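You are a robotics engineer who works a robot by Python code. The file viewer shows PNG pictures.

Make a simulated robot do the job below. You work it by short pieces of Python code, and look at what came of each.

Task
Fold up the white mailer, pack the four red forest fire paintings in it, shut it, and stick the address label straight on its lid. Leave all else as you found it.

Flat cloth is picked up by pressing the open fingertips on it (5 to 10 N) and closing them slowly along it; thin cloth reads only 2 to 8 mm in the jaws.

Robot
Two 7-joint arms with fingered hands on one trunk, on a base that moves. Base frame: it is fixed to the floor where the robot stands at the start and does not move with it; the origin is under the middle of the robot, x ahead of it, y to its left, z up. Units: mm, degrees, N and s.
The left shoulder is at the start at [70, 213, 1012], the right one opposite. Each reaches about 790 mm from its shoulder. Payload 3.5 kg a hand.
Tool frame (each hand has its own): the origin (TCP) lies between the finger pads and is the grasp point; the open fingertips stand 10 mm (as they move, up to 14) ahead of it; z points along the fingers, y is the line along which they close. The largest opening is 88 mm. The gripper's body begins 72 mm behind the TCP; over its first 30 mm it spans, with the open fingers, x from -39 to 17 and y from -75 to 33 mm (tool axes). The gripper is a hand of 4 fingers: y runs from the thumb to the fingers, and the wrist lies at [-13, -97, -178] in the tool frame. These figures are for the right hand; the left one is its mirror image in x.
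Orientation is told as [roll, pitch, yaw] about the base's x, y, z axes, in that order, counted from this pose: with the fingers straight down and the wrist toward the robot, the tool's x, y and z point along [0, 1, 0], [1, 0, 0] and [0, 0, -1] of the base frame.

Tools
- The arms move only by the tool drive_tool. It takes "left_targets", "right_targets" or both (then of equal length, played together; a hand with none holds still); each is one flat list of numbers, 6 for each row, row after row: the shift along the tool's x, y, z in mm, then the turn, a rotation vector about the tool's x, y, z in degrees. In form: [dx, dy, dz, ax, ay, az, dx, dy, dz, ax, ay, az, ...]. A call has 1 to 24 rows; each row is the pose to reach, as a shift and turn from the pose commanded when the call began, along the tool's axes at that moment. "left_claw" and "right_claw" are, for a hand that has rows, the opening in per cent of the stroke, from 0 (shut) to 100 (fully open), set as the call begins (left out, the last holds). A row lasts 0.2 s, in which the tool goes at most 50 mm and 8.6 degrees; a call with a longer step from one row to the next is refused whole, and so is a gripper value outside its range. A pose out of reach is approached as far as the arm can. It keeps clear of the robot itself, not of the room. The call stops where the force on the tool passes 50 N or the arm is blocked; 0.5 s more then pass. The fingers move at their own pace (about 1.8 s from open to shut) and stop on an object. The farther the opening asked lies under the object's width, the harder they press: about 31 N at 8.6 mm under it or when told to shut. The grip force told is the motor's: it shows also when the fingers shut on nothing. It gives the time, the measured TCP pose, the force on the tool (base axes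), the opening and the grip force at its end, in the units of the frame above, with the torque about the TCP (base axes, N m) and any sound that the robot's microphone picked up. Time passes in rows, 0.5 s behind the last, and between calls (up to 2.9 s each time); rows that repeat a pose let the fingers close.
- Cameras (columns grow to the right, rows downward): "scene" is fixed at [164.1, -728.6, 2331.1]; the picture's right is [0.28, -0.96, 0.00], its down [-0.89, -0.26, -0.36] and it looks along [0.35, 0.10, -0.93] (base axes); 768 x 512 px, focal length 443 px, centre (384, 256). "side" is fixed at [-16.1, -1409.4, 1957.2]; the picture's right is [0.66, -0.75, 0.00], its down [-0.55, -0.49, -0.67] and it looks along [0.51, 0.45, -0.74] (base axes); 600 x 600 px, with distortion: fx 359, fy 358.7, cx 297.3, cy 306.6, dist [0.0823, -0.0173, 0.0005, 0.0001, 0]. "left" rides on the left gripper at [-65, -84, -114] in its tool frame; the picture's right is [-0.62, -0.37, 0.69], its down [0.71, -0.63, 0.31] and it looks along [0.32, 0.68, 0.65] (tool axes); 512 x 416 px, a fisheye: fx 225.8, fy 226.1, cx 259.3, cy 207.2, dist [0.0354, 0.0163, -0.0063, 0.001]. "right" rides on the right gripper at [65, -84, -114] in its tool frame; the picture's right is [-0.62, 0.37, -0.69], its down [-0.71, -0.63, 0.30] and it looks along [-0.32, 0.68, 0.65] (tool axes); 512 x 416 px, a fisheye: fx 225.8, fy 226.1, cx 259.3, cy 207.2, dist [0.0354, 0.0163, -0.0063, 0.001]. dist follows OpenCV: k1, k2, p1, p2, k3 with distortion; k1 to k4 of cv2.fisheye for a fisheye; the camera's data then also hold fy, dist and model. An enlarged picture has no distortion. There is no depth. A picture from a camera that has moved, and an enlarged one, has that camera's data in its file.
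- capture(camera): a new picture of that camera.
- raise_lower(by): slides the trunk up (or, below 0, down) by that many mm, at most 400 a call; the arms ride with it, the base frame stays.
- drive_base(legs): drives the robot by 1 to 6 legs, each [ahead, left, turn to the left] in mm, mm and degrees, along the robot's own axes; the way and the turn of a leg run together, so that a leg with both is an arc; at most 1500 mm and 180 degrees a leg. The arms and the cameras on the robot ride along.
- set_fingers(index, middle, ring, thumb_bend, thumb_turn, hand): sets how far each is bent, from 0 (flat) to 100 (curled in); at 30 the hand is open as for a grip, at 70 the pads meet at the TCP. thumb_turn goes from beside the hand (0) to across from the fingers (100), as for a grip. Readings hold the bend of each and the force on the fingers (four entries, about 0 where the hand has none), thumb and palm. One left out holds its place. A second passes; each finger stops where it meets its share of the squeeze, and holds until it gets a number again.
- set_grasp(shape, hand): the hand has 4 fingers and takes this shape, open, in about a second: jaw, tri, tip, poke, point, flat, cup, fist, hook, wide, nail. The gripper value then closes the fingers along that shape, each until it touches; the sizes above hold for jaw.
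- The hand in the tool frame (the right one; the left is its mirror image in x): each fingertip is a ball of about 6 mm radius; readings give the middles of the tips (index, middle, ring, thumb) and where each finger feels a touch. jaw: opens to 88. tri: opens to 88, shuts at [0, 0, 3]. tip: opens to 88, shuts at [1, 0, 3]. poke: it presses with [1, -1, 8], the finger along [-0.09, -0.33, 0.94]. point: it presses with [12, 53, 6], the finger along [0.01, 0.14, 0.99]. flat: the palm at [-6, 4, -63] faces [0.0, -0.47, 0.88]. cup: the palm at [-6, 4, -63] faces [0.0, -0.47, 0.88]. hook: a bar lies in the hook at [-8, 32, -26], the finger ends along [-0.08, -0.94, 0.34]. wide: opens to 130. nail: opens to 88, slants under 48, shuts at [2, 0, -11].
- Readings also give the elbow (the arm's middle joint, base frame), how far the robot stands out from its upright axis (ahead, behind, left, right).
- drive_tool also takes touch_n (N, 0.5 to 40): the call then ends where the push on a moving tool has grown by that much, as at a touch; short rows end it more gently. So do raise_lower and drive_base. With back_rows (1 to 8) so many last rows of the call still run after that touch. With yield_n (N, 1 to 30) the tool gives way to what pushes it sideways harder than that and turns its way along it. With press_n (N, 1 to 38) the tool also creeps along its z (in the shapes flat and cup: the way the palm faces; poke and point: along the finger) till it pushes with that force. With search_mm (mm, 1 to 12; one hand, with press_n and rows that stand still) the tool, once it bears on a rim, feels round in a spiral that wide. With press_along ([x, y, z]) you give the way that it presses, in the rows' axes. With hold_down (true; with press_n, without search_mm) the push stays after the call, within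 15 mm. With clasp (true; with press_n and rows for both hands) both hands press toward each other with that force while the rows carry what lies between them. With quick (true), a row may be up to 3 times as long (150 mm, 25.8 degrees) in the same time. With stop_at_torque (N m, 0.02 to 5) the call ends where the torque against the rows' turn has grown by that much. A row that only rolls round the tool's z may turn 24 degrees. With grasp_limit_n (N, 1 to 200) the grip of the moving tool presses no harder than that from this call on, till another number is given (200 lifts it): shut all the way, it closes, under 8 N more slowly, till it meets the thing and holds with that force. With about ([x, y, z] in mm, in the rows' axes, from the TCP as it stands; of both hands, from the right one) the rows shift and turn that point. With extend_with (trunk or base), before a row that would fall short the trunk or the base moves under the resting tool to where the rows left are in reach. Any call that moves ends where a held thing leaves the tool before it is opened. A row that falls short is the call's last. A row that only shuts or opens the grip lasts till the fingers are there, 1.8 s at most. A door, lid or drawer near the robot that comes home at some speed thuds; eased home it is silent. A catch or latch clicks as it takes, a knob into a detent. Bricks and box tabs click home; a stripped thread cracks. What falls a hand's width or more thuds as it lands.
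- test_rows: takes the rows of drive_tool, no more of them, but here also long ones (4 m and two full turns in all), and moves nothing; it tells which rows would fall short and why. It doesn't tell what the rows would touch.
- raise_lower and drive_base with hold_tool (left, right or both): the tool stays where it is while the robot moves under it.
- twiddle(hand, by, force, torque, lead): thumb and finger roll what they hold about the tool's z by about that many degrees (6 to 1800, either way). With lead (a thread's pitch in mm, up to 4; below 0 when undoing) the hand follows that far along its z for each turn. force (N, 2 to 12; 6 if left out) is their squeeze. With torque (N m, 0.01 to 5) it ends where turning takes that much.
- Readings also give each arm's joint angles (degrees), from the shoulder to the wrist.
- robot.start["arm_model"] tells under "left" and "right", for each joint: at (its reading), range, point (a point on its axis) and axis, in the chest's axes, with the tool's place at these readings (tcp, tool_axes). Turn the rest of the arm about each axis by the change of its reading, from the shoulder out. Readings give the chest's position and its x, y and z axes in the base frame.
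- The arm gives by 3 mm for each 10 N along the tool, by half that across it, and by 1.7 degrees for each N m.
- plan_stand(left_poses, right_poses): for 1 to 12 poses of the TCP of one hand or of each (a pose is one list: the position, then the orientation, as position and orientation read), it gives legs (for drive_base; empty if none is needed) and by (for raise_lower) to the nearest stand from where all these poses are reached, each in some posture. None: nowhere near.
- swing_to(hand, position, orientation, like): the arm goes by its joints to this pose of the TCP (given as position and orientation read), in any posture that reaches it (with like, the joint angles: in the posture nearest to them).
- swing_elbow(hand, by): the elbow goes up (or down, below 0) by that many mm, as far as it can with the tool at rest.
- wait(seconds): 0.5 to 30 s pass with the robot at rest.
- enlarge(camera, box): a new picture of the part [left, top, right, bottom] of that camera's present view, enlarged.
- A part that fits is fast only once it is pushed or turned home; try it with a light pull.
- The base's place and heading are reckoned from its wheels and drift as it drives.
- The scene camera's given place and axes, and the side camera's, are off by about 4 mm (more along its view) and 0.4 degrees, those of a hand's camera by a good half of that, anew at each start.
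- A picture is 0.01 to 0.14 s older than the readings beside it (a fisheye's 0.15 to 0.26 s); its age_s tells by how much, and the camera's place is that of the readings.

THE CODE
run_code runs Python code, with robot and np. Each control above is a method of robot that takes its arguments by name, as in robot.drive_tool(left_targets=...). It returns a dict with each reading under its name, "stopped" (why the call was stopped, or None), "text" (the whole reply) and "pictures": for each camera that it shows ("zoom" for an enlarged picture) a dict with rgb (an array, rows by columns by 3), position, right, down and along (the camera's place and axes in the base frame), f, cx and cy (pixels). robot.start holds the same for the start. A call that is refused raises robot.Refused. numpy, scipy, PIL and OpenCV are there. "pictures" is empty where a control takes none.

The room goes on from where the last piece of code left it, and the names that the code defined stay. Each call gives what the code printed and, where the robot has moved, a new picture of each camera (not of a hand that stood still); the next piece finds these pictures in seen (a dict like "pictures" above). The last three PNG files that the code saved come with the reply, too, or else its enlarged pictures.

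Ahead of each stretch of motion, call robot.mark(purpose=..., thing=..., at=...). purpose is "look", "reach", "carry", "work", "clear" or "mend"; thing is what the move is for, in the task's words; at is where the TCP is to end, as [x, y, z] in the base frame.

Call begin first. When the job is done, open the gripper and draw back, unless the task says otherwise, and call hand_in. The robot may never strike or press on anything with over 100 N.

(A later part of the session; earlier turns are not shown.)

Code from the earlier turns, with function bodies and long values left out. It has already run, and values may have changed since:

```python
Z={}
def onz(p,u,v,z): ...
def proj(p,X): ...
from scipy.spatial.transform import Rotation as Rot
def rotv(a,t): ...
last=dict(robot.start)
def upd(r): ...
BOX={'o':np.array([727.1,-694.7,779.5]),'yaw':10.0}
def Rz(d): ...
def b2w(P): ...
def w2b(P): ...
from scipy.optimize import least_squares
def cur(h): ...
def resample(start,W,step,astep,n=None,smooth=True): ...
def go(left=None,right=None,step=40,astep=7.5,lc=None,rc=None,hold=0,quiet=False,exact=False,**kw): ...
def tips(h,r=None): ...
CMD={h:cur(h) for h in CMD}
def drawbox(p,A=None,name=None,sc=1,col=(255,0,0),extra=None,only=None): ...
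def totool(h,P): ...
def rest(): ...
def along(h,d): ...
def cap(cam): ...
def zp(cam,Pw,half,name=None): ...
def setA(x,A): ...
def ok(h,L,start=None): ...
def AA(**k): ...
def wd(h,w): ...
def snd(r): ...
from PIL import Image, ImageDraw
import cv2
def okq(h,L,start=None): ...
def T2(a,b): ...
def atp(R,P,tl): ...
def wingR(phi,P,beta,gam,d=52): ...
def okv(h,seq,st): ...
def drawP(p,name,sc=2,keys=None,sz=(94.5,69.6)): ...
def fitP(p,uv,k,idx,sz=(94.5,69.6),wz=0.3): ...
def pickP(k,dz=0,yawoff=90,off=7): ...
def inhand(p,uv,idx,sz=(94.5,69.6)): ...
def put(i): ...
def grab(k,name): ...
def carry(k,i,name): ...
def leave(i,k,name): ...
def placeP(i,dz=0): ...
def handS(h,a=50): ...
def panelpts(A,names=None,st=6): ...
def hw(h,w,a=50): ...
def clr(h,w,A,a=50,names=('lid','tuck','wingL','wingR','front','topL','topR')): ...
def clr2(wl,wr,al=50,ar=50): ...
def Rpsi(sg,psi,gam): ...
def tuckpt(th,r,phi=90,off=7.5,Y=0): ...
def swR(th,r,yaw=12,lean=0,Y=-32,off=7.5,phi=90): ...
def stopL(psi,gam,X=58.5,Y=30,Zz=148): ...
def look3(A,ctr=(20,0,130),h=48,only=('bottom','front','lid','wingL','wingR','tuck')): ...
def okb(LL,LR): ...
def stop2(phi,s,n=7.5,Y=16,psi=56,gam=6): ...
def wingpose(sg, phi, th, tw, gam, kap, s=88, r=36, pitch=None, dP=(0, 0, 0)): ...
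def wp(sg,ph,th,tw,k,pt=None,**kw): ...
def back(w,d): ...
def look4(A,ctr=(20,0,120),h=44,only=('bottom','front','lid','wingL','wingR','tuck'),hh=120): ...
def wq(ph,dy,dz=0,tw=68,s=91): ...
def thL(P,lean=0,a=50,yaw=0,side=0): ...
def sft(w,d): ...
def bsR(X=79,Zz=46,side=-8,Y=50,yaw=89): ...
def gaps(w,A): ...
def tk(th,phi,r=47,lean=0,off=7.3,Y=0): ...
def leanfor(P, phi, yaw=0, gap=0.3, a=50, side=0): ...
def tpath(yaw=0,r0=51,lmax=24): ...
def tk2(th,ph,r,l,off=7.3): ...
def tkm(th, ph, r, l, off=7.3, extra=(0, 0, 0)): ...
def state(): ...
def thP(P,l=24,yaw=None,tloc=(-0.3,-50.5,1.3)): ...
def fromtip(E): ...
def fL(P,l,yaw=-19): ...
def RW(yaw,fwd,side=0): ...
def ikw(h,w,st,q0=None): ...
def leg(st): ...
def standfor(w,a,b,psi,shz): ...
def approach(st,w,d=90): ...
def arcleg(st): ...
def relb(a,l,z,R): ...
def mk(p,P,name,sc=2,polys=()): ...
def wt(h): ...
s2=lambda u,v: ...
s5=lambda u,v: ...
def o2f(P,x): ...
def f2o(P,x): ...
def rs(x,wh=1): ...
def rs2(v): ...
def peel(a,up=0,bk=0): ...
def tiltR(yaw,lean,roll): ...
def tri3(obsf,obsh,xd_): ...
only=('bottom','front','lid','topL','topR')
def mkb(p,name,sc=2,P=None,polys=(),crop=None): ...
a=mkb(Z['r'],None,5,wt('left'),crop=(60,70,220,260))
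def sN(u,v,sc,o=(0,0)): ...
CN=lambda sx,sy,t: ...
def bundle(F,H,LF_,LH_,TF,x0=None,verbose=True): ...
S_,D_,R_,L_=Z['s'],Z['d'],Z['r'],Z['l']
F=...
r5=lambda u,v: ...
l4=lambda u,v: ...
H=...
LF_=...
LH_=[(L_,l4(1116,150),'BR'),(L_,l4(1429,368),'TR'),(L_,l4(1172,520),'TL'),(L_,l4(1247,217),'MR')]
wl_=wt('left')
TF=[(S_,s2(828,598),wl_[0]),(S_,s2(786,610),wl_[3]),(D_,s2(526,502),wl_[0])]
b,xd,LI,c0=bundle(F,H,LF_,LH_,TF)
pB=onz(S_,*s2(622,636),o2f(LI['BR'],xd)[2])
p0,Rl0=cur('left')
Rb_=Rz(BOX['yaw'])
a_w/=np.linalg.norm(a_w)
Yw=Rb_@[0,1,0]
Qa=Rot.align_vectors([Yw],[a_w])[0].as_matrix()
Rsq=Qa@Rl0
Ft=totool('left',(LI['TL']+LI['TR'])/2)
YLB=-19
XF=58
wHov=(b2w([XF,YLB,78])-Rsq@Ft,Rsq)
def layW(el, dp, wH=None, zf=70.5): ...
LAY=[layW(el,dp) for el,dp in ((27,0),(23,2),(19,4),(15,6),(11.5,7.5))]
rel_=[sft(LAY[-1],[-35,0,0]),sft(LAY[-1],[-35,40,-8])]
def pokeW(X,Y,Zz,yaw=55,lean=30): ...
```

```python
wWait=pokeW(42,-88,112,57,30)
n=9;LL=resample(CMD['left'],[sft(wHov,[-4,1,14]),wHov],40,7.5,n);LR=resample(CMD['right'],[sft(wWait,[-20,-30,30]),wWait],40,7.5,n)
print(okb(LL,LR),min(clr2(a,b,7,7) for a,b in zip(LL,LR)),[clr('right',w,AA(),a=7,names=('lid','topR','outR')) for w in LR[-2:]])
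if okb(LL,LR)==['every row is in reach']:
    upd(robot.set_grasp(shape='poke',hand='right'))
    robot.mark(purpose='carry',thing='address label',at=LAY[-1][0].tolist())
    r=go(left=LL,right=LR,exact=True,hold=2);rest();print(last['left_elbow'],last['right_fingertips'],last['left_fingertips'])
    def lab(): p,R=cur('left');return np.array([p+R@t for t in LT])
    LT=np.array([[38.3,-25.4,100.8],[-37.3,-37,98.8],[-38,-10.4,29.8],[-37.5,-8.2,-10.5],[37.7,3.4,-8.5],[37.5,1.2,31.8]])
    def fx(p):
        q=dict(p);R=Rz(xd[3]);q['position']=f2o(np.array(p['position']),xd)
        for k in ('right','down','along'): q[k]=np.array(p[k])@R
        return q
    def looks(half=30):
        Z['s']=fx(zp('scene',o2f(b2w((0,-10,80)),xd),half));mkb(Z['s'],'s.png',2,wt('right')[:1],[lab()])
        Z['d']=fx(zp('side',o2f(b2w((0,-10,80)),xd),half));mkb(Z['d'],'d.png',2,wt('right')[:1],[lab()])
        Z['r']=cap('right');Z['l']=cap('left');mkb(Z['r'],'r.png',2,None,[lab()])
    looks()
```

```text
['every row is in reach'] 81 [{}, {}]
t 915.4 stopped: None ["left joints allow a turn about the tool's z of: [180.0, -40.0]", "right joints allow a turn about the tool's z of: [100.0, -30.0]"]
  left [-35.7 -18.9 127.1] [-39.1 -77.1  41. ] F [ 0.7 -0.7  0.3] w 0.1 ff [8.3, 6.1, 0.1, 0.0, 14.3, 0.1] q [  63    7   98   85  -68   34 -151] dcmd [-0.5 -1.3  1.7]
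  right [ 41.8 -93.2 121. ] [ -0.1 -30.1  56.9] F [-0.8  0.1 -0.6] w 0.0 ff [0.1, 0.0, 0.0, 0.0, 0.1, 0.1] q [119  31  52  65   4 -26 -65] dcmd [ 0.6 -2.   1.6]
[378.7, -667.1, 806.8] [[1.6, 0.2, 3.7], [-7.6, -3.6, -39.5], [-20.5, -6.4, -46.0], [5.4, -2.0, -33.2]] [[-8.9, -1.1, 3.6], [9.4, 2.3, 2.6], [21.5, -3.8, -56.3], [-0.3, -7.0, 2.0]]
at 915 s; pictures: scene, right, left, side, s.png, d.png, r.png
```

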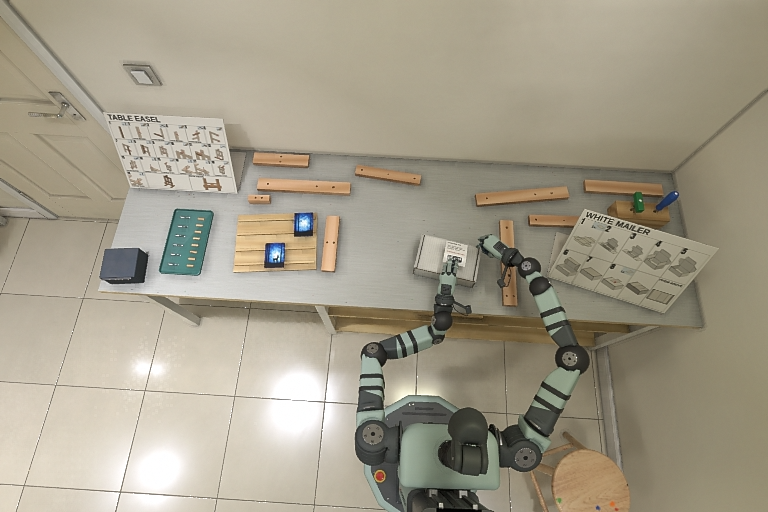

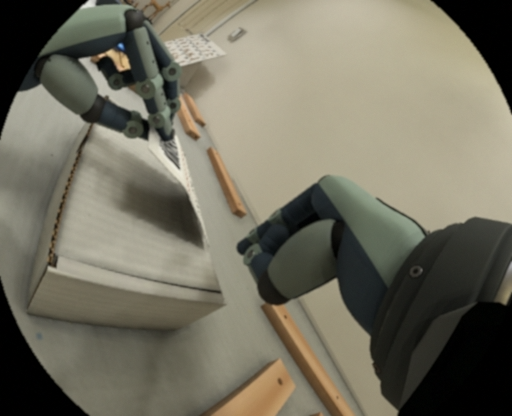

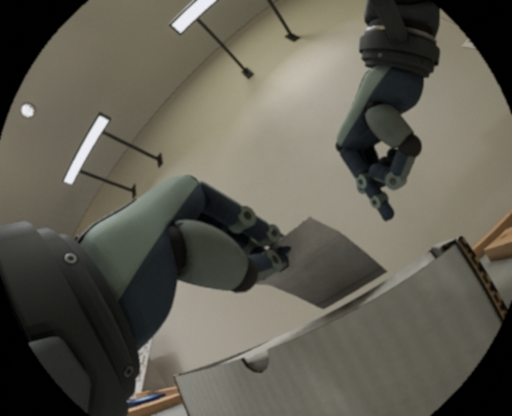

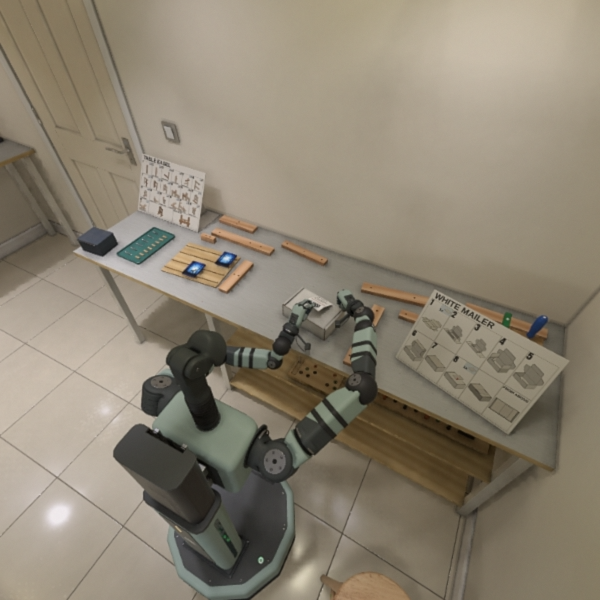

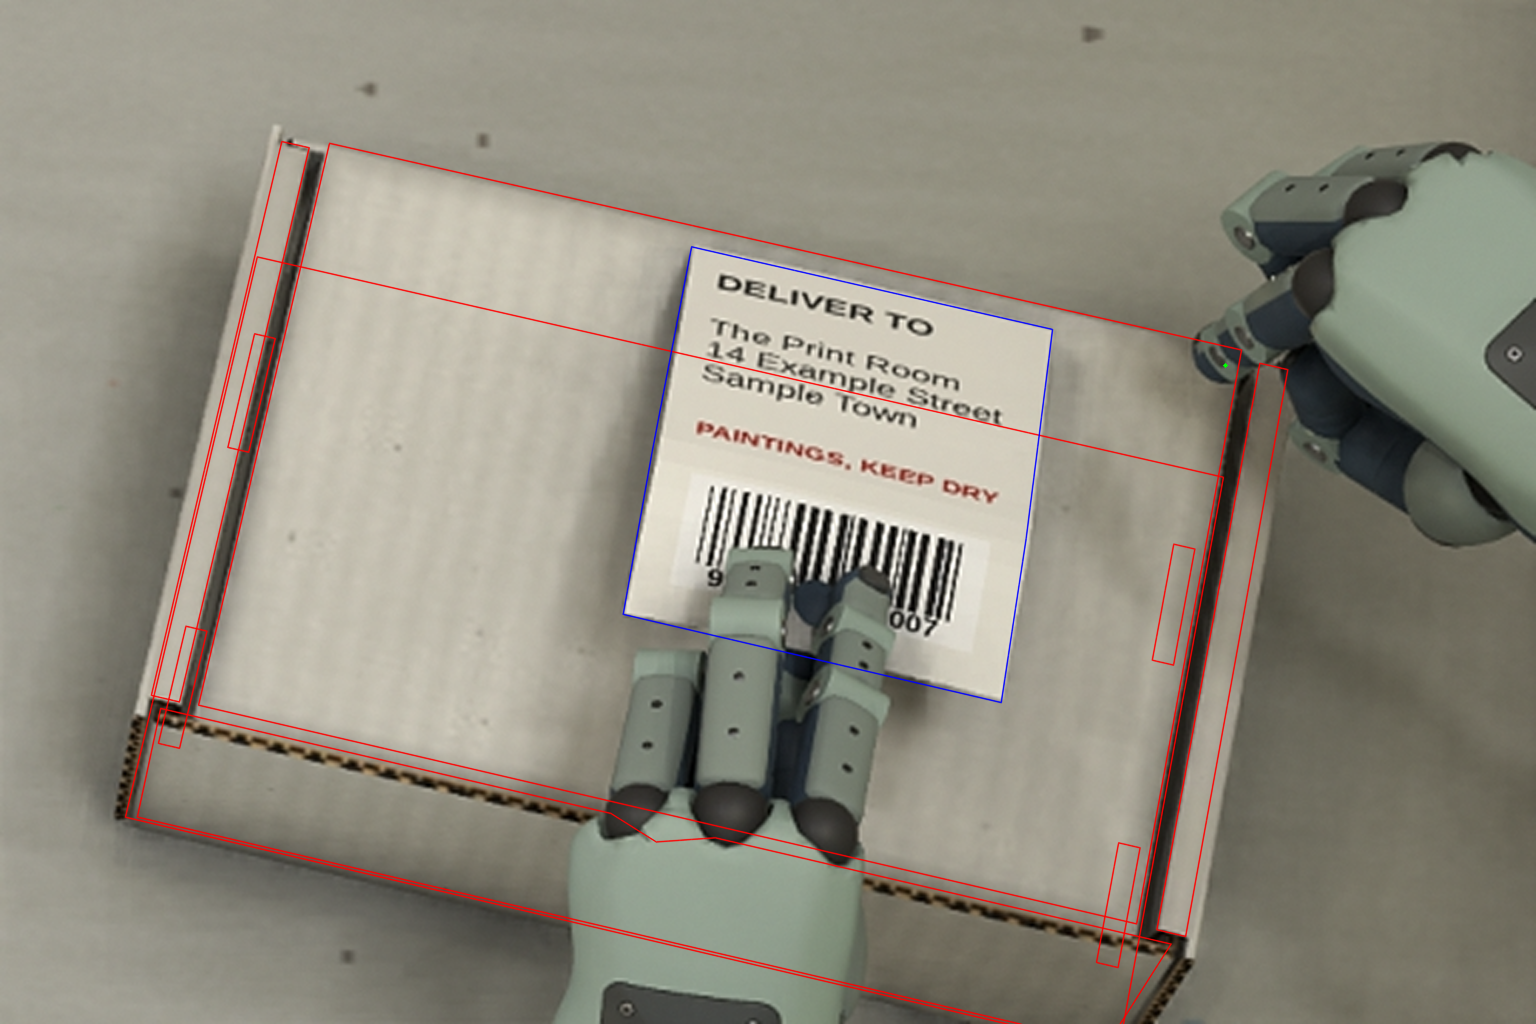

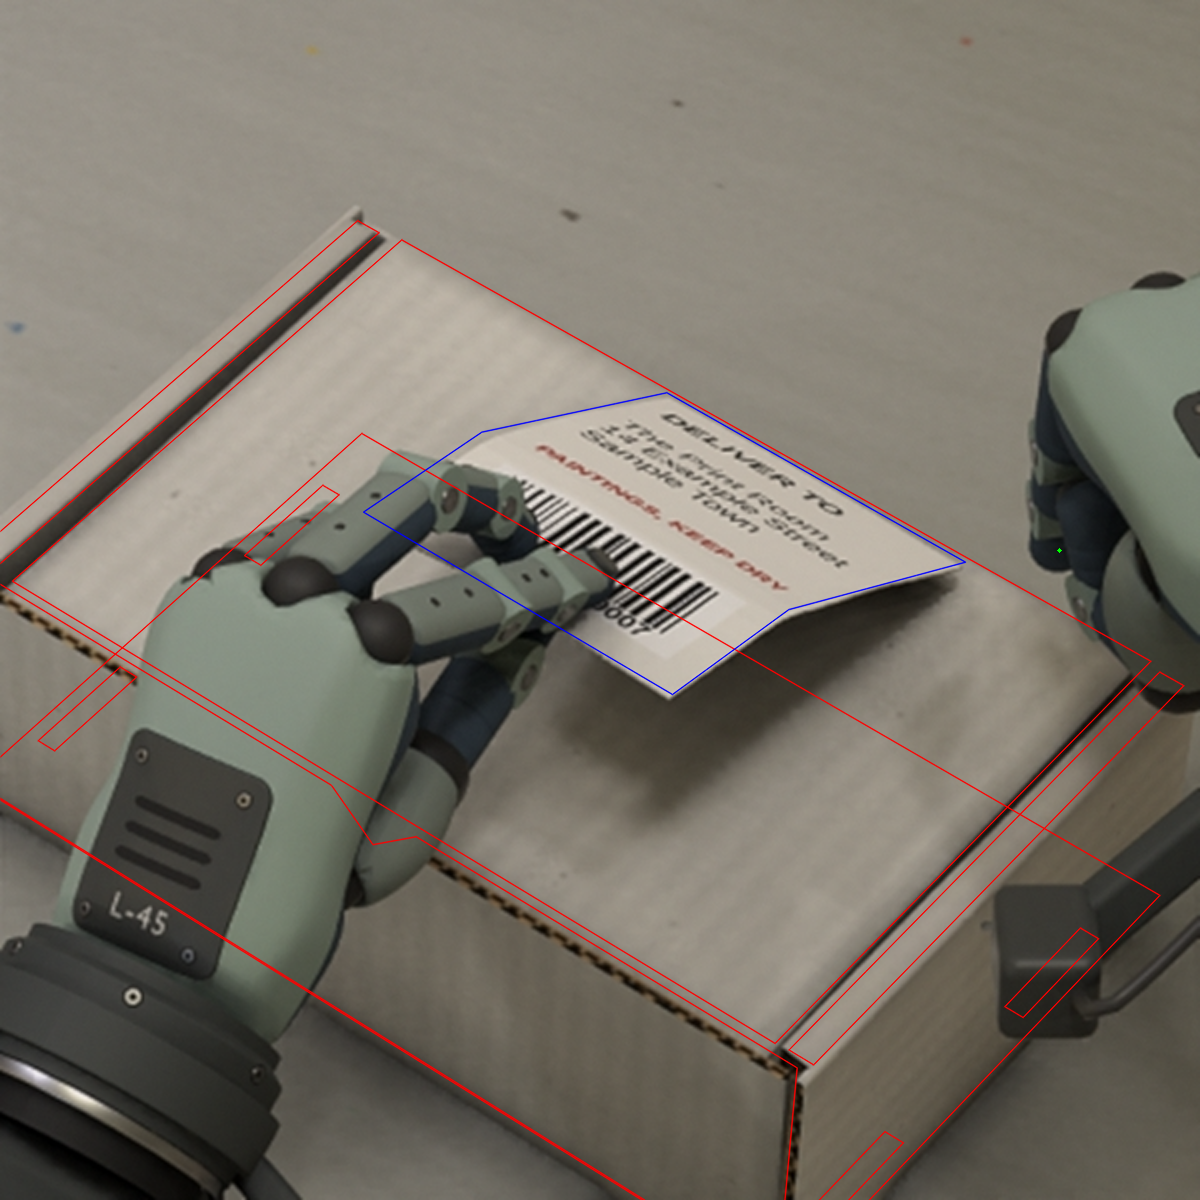

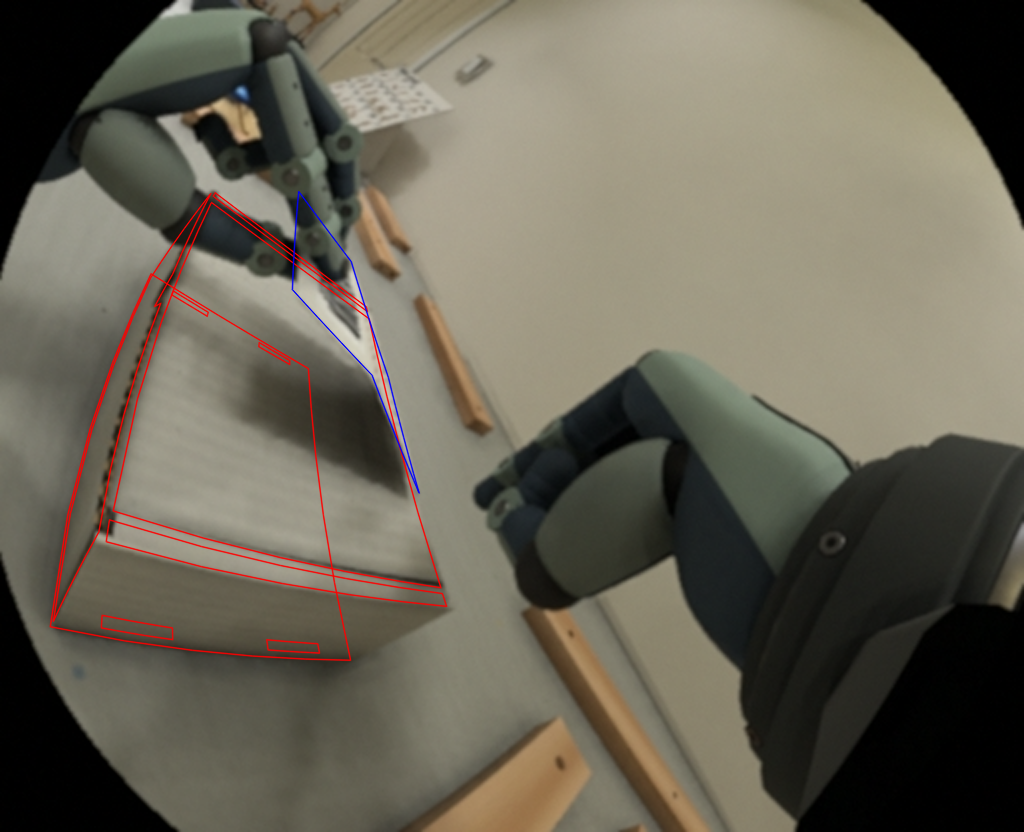

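```python
LL=resample(CMD['left'],LAY,4.5,2)
LR=resample(CMD['right'],[pokeW(42,-55,102,57,30),pokeW(41,-22,86,57,30),pokeW(41,-19,80,57,30)],40,7.5,len(LL))
print(len(LL),okb(LL,LR),min(clr2(a,b,7,7) for a,b in zip(LL,LR)))
if okb(LL,LR)==['every row is in reach']:
    robot.mark(purpose='carry',thing='address label (lay it on the lid)',at=LAY[-1][0].tolist())
    r=go(left=LL,right=LR,exact=True,hold=1);print(snd(r));print(last['left_elbow'],tips('left'),tips('right')[0])
    looks()
```

```text
9 ['every row is in reach'] 50
t 917.9 stopped: None ["left joints allow a turn about the tool's z of: [180.0, -40.0]", "right joints allow a turn about the tool's z of: [90.0, -30.0]"]
  left [-44.  -18.2  89.7] [-23.9 -71.1  26.5] F [ 0.5 -1.3  0. ] w 0.1 ff [8.4, 6.2, 0.0, 0.0, 14.4, 0.0] q [  60    9   98   89  -67   38 -154] dcmd [ 0.5 -0.6 -1.6]
  right [ 40.5 -22.9  87.3] [  0.  -30.1  56.9] F [-0.7  1.  -0.3] w 0.0 ff [0.0, 0.0, 0.0, 0.1, 0.1, 0.1] q [114  22  54  61   2 -20 -63] dcmd [ 0.4 -0.7 -0.1]
[]
[366.6, -662.3, 795.8] [[ -40.3  -27.    88.8]
 [ -41.5   -8.5   89.9]
 [-100.3    1.2  100. ]
 [ -44.1  -19.4   82.5]] [ 40.3 -20.3  84.2]
at 918 s; pictures: scene, right, left, side, s.png, d.png, r.png
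```

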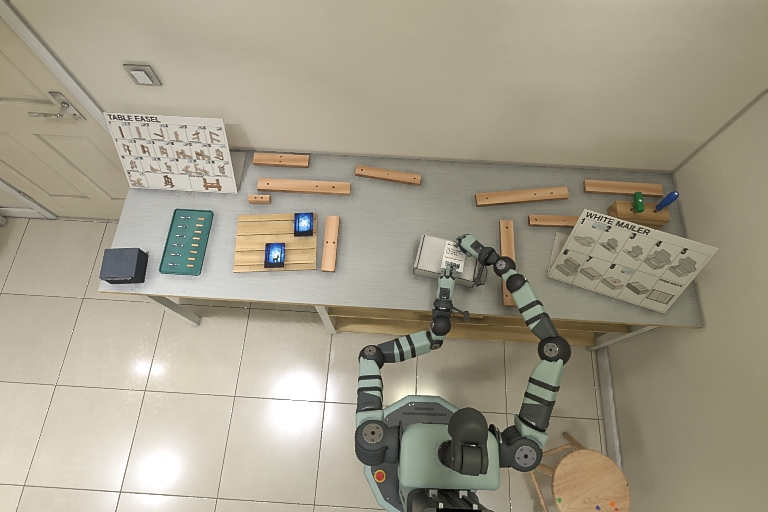

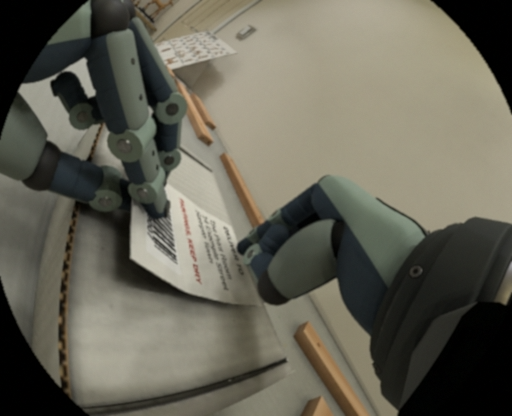

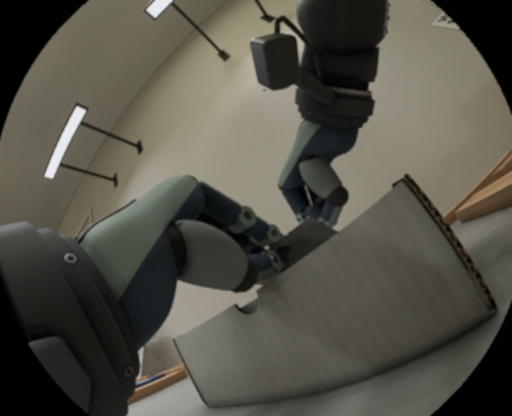

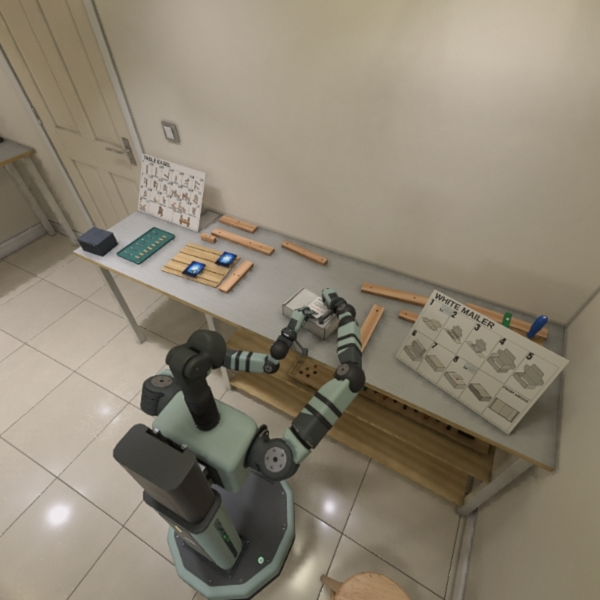

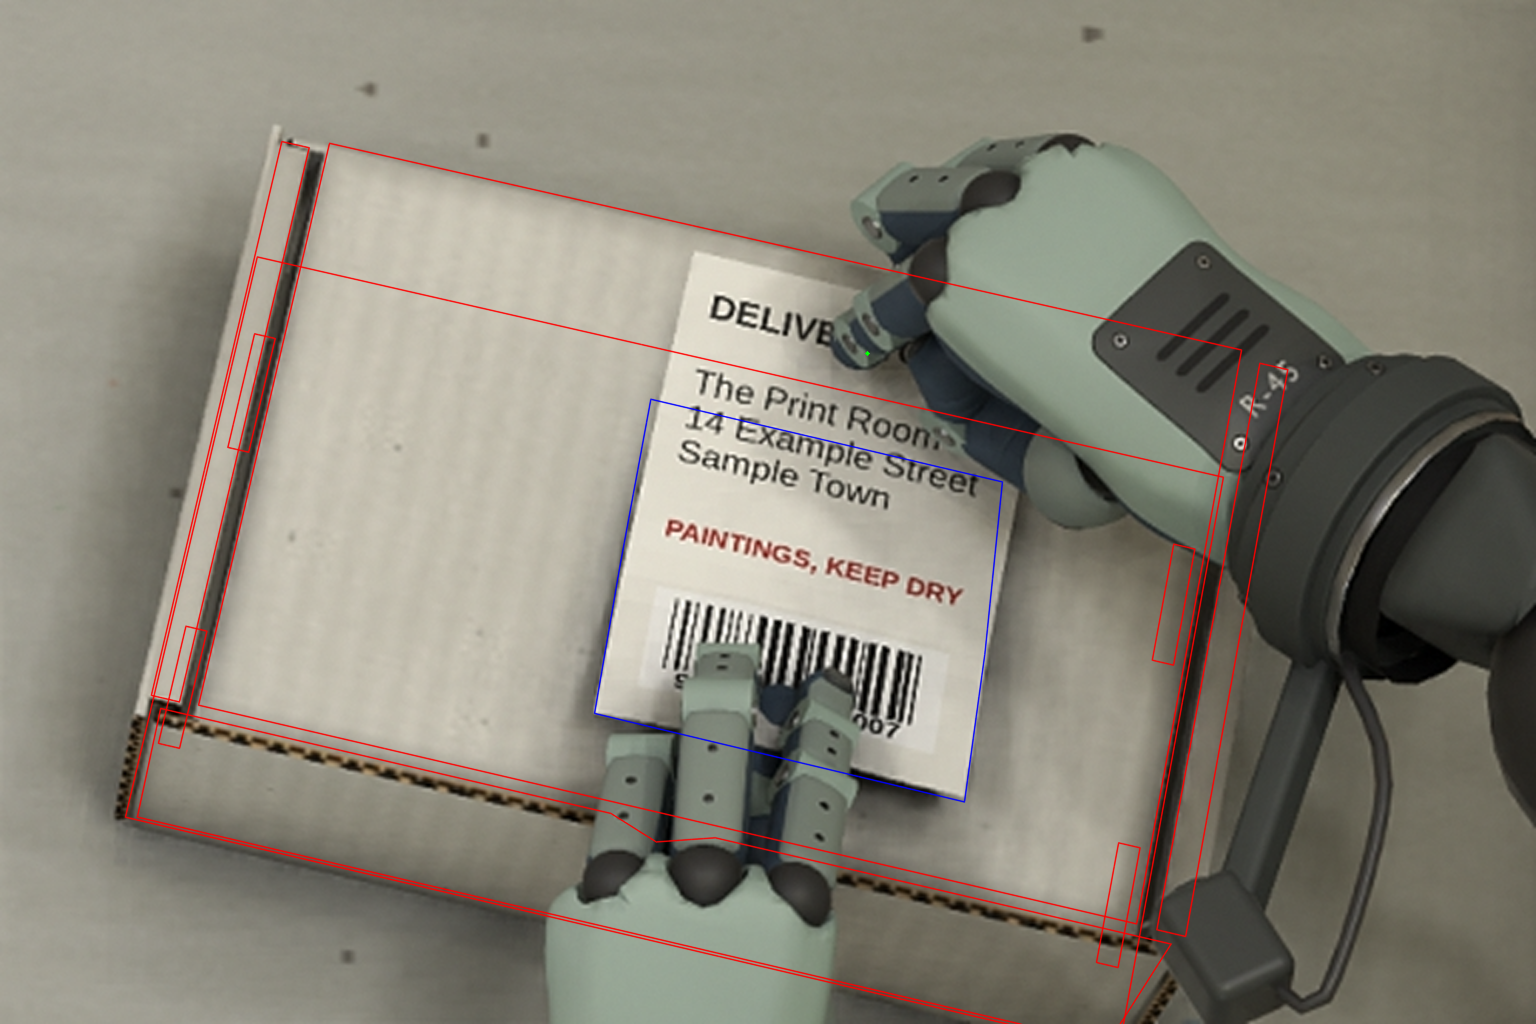

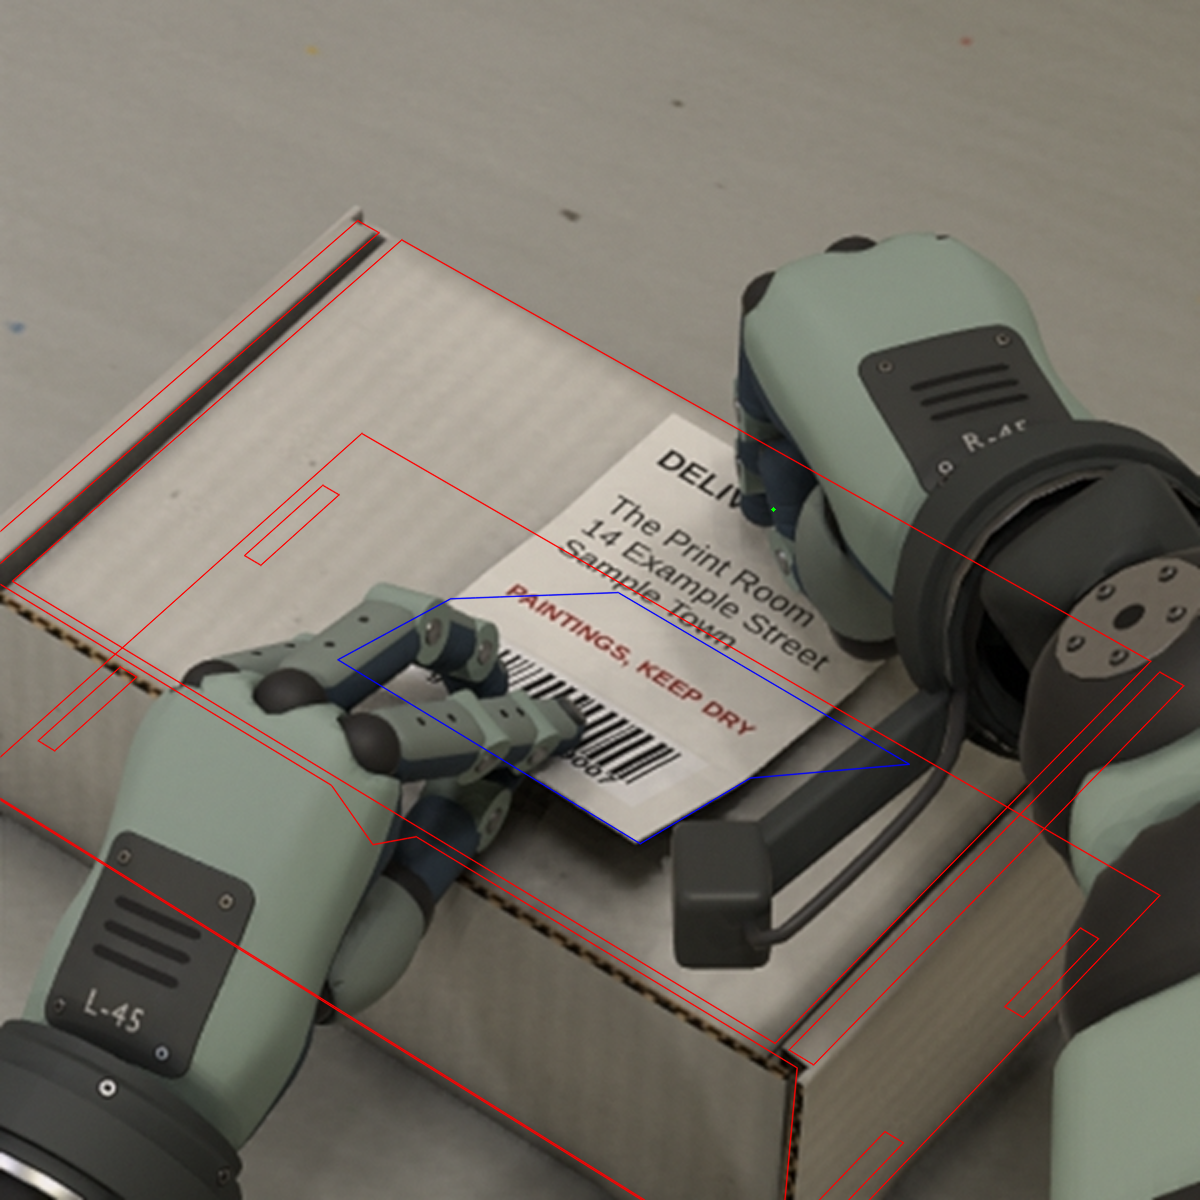

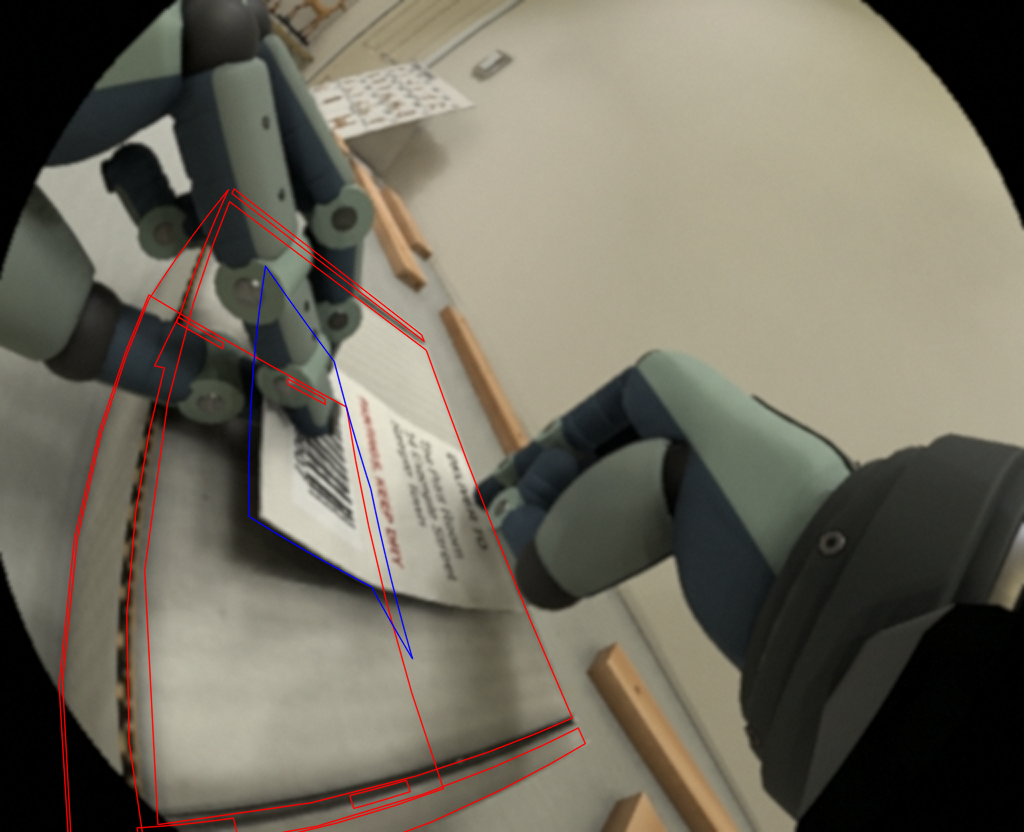

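```python
zt=BOX['o'][2]
print('TL',w2b(onz(Z['s'],*s2(694,252),zt+70.8)).round(1),'far edge pt',w2b(onz(Z['s'],*s2(850,288),zt+70.8)).round(1),'left edge pt',w2b(onz(Z['s'],*s2(655,420),zt+71)).round(1),'lid back',w2b(onz(Z['s'],*s2(700,236),zt+70.5)).round(1))
robot.mark(purpose='work',thing='address label (press it on the lid)',at=pokeW(41,-19,70,57,30)[0].tolist())
LR=[pokeW(41,-19,z,57,30) for z in (76,73,71,69.5,68,66.5)]
r=go(right=LR,exact=True,touch_n=4);print(snd(r),tips('right')[0])
r=go(right=[CMD['right']]*5,exact=True,press_n=7,hold_down=True,press_along=along('right',[0,0,-1]));print(snd(r),tips('right')[0])
```

```text
TL [60.1 18.1 70.8] far edge pt [ 60.  -15.2  70.8] left edge pt [20.6 18.7 71. ] lid back [64.1 17.5 70.5]
t 919.8 stopped: stopped in row 6 (right hand): the force on the tool changed by as much as was asked; the commanded pose now lies on the row's line, as far along as the tool got ["right joints allow a turn about the tool's z of: [90.0, -30.0]", "stopped in row 6 (right hand): the force on the tool changed by as much as was asked; the commanded pose now lies on the row's line, as far along as the tool got"]
  left [-44.1 -18.1  89.8] [-24.  -71.3  26.4] F [-0.  -0.7  0.5] w 0.1 ff [8.3, 6.2, 0.0, 0.1, 14.4, 0.0] q [  60    9   98   89  -67   38 -154] dcmd [ 0.4 -0.5 -1.5]
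  right [ 40.5 -23.2  78.4] [  0.  -30.1  56.9] F [0.2 0.5 0.2] w 0.0 ff [1.4, 0.0, 0.1, 0.0, 0.0, 0.0] q [113  22  53  61   1 -19 -63] dcmd [0. 0. 0.]
[] [ 40.2 -20.6  75.3]
t 921.0 stopped: None ["right joints allow a turn about the tool's z of: [90.0, -30.0]"]
  left [-44.1 -18.1  89.9] [-24.  -71.4  26.4] F [0.4 0.1 0.5] w 0.1 ff [8.4, 6.1, 0.0, 0.1, 14.3, 0.0] q [  60    9   98   89  -67   38 -154] dcmd [ 0.4 -0.5 -1.4]
  right [ 40.4 -23.7  77.9] [ -0.2 -30.6  57.1] F [-0.5 -0.8  6.1] w 0.0 ff [6.6, 0.0, 0.0, 0.0, 0.0, 0.1] q [112  22  53  61   1 -19 -63] dcmd [0. 0. 0.]
[] [ 39.8 -20.3  75.8]
at 921 s; pictures: scene, right, side
```

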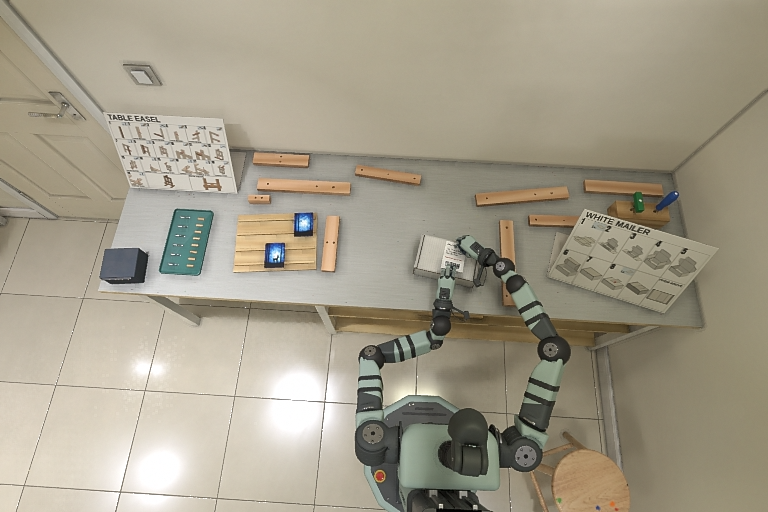

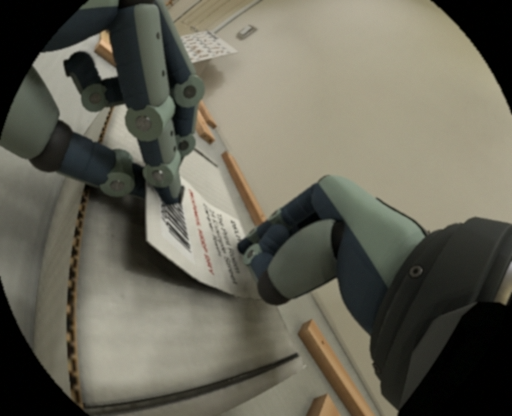

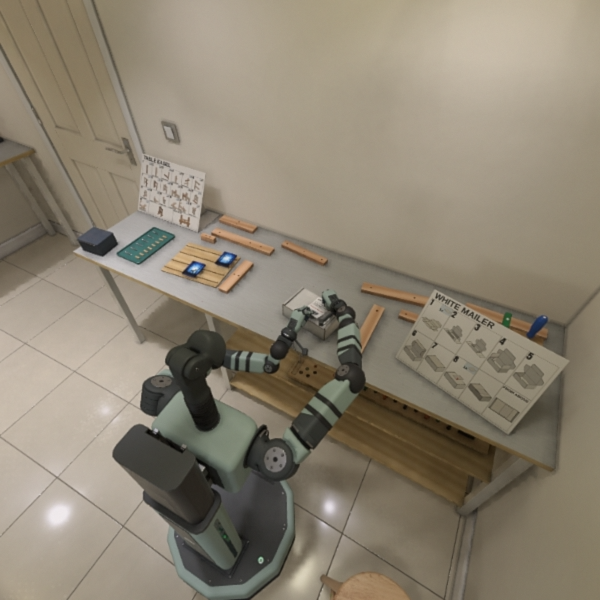

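```python
w0=CMD['left'];dp=w0[0]-cur('left')[0]
Rs=RW(BOX['yaw'],72)
wStop=atp(Rs,[-75.6,-26,56],[0,11.5,4]);wStop=(wStop[0]+dp,wStop[1])
LL=[sft(w0,[0,0,1.5]),sft(w0,[0,0,3]),sft(w0,[-2,0,3.5]),sft(w0,[-10,0,4]),sft(w0,[-22,0,3.5]),sft(w0,[-36,0,1]),sft(w0,[-46,-1,-8])]
LL+=resample(LL[-1],[sft(wStop,[-9,0,14]),sft(wStop,[-5,0,2]),wStop],12,4)
print(len(LL),okq('left',LL));print([clr('left',w,AA(),a=12,names=('lid','front')) for w in LL])
print([clr2(wStop,pokeW(-48,y,68,57,30),12,7) for y in (5,-20,-45)])
if ok('left',LL):
    robot.mark(purpose='clear',thing='address label (let go and steady the mailer)',at=wStop[0].tolist())
    r=go(left=LL,exact=True,lc=13);print(snd(r),tips('left'),last['left_elbow'])
    looks()
```

```text
11 every row is in reach
[{'lid': (4, 39), 'front': (4, 41), 'z': 7}, {'lid': (6, 39), 'front': (6, 41), 'z': 9}, {'lid': (6, 39), 'front': (6, 41), 'z': 9}, {'lid': (7, 39), 'front': (7, 40), 'z': 10}, {'lid': (6, 39), 'front': (6, 39), 'z': 9}, {'lid': (14, 39), 'front': (10, 39), 'z': 7}, {'z': -2}, {'z': -10}, {'front': (12, 9), 'z': -18}, {'lid': (13, 9), 'front': (9, 9), 'z': -27}, {'lid': (10, 9), 'front': (2, 9), 'z': -35}]
[15, 15, 22]
t 923.6 stopped: None ["left joints allow a turn about the tool's z of: [180.0, -40.0]"]
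  left [-87.9 -25.4  56. ] [ -2.1 -73.1   1.6] F [-6.4  1.9 14.6] w 16.0 ff [8.1, 6.8, 0.0, 0.0, 5.1, 0.0] q [  57   15   92   98  -70   34 -160] dcmd [-4.5  0.1  8.3]
  right [ 39.4 -23.5  77.8] [ -0.4 -30.6  56.9] F [ 1.6 -1.8  5. ] w 0.0 ff [5.6, 0.0, 0.0, 0.0, 0.0, 0.1] q [112  22  53  61   1 -19 -63] dcmd [-1.   0.2 -0.1]
[] [[ -77.3  -32.5   73.2]
 [ -77.5  -18.2   74.2]
 [-133.5   -4.5   63.7]
 [ -90.5  -26.    45.1]] [343.7, -635.1, 780.0]
at 924 s; pictures: scene, left, side, s.png, d.png, r.png
```

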